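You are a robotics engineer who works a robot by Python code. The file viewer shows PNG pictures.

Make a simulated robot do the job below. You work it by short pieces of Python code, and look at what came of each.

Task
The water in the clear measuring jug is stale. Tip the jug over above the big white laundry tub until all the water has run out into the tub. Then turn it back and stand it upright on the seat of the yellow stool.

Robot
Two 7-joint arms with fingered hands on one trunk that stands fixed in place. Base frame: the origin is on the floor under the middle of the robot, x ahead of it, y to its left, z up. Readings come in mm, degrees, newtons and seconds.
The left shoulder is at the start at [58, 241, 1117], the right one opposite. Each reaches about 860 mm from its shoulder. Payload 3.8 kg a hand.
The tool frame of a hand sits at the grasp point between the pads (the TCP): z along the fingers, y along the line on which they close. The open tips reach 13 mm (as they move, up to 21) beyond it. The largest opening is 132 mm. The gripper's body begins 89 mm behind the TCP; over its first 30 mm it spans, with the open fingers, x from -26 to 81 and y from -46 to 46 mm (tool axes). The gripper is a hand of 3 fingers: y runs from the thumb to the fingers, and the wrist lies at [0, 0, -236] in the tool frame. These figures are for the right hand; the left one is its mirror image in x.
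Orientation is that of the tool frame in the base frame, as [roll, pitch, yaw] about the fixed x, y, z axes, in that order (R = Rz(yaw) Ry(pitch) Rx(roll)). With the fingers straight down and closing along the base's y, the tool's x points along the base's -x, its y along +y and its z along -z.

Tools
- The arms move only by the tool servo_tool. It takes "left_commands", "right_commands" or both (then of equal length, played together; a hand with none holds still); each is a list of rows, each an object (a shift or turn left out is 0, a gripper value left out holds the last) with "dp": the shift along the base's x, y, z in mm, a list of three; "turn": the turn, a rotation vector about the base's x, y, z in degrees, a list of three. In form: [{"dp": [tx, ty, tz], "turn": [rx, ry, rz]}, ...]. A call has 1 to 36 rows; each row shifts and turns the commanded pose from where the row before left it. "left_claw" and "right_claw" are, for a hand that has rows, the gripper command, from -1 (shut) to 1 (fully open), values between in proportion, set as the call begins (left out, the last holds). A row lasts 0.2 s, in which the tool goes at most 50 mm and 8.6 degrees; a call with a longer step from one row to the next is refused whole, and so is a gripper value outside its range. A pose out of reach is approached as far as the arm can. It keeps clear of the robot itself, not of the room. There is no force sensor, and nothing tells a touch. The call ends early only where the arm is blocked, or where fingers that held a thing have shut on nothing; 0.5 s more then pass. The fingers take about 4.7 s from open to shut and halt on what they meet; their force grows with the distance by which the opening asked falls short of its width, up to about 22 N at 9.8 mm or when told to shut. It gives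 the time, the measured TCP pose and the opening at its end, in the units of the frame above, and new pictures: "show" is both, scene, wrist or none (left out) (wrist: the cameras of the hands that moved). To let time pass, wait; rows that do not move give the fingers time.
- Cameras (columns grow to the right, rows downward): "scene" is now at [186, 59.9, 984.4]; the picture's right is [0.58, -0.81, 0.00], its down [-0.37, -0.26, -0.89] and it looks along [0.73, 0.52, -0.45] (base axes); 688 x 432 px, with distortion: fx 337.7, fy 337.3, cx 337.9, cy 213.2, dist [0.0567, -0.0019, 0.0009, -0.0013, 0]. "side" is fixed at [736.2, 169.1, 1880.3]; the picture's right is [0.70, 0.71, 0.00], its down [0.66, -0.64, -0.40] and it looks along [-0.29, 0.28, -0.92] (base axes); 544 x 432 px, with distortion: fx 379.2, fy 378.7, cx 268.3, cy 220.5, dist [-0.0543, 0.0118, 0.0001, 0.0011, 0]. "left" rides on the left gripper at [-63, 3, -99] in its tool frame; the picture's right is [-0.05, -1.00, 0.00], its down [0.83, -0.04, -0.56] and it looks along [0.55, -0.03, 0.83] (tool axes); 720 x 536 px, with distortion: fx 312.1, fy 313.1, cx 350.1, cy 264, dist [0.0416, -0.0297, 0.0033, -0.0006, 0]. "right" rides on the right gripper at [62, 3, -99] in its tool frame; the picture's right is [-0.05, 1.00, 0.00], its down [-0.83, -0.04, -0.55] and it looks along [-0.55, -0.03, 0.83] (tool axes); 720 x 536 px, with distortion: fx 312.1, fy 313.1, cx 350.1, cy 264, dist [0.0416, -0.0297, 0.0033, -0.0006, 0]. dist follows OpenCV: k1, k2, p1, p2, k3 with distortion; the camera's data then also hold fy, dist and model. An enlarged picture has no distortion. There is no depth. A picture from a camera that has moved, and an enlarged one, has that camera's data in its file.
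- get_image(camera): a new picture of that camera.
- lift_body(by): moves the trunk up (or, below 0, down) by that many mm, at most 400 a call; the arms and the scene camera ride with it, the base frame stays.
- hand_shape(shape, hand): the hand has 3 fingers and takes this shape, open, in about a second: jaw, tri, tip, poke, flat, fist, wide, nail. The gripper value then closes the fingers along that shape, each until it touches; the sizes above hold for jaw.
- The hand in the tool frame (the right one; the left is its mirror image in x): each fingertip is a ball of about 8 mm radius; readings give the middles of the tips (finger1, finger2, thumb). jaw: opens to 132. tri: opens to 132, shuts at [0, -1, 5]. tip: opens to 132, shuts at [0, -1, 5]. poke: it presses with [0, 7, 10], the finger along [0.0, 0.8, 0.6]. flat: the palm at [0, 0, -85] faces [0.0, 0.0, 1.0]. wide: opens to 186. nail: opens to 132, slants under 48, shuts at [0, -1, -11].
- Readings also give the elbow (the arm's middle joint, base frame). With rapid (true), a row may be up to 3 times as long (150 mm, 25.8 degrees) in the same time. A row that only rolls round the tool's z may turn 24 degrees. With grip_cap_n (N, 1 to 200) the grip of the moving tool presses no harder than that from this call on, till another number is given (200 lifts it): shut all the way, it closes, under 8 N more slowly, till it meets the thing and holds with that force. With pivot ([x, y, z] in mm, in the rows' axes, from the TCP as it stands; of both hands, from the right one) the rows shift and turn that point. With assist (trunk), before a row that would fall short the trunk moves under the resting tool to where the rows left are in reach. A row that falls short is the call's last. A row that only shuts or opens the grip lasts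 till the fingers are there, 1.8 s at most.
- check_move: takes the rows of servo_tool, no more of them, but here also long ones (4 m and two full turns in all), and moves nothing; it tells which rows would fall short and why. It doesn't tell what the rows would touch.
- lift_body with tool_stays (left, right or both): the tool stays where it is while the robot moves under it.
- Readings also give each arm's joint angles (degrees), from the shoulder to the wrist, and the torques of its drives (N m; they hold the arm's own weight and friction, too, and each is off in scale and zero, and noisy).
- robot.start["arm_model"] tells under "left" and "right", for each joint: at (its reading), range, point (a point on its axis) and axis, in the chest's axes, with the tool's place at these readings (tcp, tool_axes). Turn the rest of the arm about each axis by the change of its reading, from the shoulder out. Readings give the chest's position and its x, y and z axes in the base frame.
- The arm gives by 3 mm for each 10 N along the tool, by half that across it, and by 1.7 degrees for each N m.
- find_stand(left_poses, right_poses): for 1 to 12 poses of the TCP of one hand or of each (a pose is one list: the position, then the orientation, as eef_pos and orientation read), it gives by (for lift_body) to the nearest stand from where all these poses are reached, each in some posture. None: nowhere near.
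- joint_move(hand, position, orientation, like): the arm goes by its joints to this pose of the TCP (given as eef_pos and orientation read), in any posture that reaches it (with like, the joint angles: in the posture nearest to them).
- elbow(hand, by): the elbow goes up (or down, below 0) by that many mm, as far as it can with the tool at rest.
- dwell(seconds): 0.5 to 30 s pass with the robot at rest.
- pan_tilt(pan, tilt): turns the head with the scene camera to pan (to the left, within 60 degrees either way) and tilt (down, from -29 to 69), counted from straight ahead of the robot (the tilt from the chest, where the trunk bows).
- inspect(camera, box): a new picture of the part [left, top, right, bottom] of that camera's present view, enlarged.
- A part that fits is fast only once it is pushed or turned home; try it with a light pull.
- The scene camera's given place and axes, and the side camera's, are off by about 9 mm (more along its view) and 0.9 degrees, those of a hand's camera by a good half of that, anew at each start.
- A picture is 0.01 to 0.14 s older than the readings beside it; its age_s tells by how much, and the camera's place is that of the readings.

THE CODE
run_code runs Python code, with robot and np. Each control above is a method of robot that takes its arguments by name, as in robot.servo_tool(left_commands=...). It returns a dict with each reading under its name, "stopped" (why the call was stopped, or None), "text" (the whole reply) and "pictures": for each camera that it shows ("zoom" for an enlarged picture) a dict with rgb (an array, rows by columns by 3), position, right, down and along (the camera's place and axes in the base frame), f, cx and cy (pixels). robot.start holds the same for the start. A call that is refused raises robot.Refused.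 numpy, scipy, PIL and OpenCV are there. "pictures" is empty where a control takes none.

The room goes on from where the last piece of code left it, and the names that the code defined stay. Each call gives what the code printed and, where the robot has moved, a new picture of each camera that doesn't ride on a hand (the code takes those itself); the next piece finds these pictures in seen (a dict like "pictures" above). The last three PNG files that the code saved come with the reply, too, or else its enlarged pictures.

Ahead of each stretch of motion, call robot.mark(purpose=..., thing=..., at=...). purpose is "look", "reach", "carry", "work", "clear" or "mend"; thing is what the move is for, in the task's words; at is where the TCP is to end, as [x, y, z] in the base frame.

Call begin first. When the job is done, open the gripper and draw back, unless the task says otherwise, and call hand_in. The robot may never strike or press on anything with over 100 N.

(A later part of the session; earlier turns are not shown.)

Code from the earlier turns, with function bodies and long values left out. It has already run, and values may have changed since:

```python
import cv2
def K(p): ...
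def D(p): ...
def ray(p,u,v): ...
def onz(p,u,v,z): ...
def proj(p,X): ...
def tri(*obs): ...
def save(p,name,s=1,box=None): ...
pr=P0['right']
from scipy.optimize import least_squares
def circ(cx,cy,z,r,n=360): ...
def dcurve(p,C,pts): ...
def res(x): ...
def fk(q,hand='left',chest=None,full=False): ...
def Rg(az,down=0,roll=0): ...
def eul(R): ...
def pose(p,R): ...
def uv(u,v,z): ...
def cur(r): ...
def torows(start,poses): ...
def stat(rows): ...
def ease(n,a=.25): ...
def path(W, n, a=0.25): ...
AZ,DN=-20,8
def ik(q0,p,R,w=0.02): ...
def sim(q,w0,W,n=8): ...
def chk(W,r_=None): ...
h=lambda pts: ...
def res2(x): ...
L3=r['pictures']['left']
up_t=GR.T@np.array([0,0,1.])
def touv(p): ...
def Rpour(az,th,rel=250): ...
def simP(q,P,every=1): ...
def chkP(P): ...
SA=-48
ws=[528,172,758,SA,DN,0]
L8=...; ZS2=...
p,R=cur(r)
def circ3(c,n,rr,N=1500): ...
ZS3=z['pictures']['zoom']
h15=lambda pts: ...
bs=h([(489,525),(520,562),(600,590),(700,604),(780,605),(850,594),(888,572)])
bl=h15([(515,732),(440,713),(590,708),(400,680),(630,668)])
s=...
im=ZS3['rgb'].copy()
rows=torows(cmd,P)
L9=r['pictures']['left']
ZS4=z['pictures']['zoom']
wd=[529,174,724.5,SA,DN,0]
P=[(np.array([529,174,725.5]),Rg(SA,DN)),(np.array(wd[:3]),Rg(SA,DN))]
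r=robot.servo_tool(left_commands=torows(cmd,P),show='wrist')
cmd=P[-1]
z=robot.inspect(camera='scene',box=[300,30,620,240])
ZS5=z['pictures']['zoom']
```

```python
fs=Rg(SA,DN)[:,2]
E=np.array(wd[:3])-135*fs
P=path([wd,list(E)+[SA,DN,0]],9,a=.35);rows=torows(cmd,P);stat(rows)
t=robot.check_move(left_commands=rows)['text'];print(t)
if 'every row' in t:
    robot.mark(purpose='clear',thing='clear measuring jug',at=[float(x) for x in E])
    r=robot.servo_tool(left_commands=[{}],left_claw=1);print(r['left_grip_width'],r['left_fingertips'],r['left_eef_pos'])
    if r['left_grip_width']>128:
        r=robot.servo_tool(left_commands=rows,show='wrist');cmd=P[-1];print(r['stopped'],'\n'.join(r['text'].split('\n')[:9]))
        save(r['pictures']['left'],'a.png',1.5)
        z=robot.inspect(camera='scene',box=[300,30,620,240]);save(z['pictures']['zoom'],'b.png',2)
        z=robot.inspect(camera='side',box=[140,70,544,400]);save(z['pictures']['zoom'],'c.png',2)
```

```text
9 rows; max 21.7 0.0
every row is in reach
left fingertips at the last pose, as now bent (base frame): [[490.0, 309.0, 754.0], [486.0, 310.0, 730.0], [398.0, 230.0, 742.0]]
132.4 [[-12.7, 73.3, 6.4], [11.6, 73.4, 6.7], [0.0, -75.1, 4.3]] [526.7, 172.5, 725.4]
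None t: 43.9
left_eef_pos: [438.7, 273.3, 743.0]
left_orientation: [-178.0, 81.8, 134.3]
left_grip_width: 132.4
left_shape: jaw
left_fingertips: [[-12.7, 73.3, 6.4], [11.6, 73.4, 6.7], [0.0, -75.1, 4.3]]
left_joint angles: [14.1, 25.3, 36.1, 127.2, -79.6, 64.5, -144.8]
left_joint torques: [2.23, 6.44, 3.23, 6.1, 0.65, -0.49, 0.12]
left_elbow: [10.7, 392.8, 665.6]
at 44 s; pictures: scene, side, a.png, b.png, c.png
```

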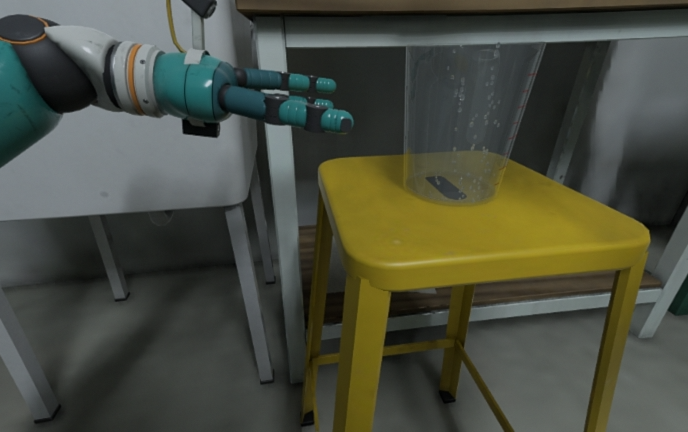

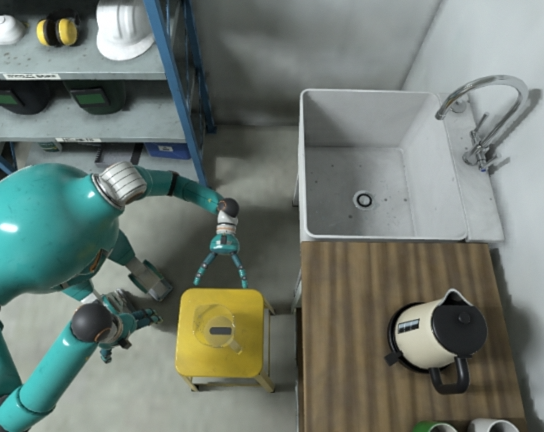

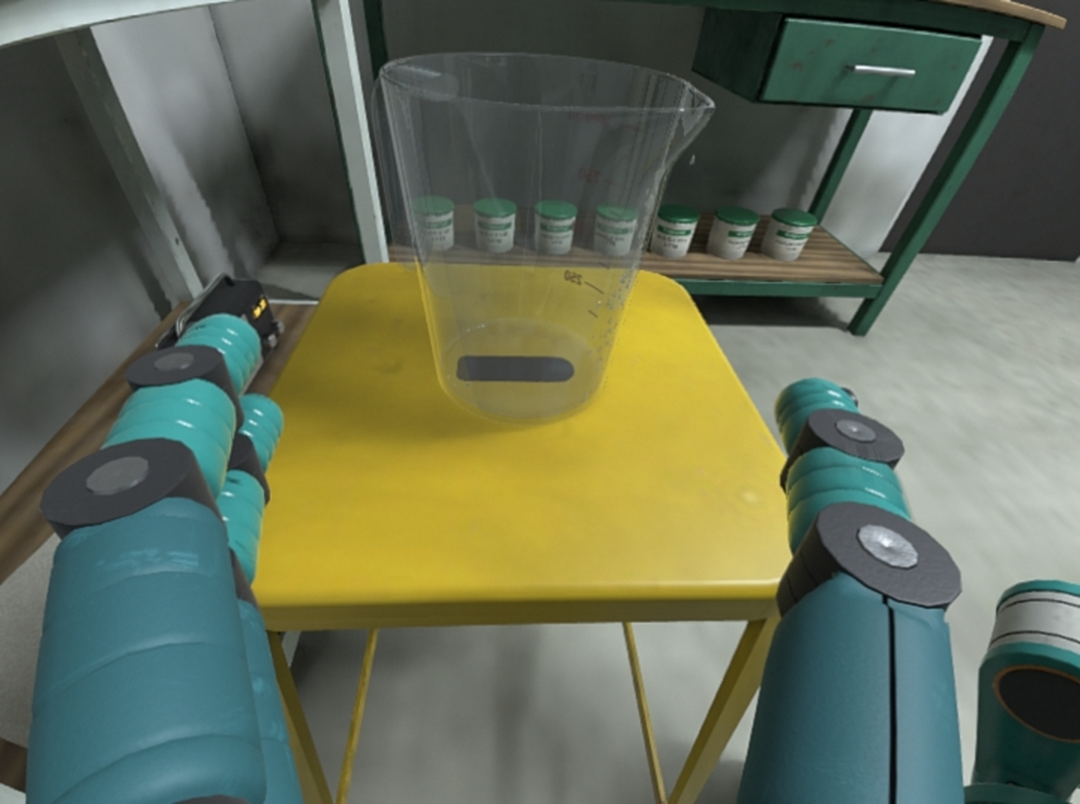

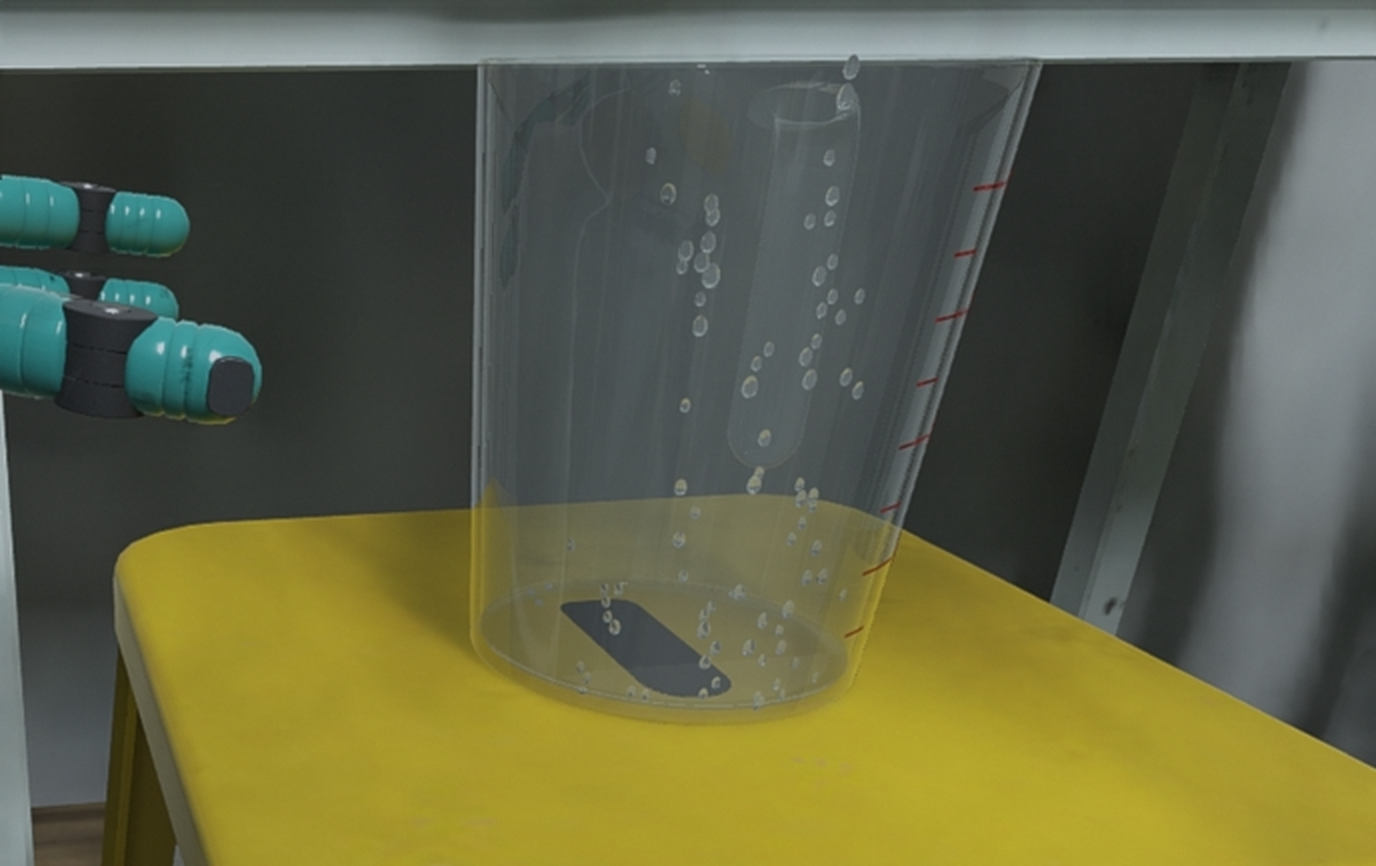

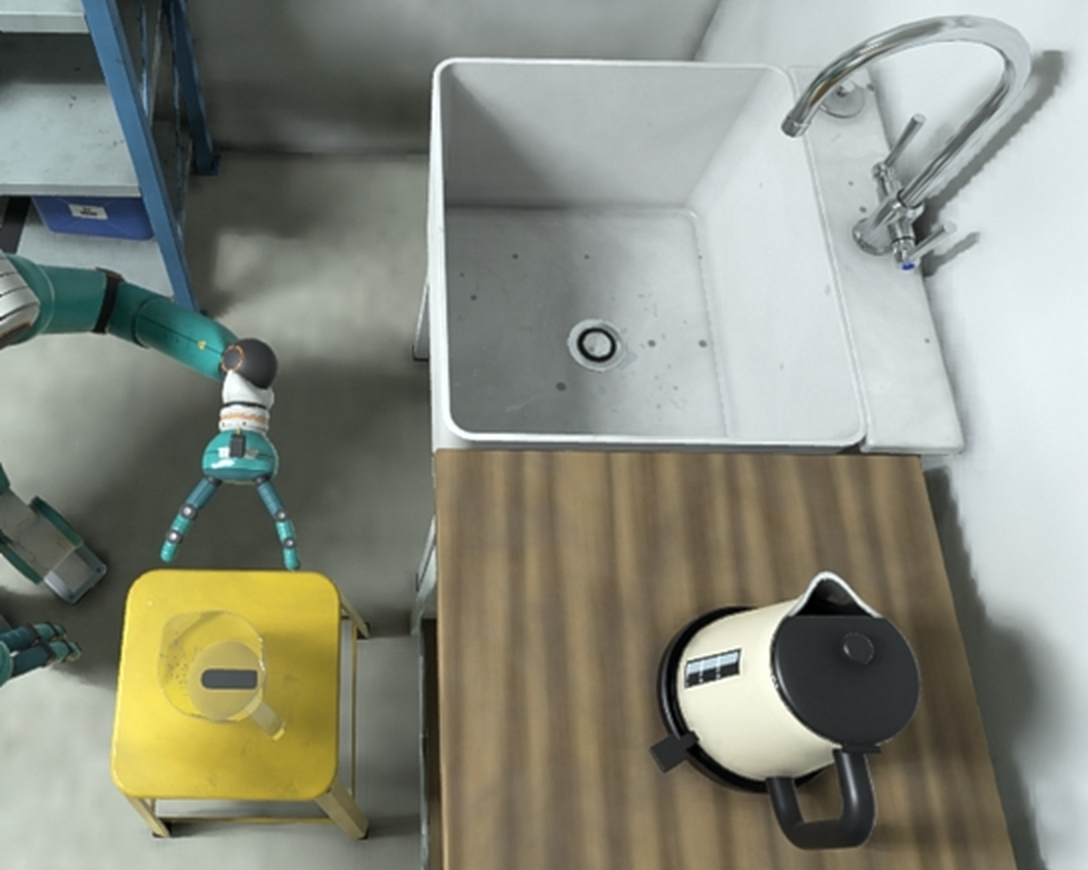

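Request:
hand_in()

```text
Handed in.
```

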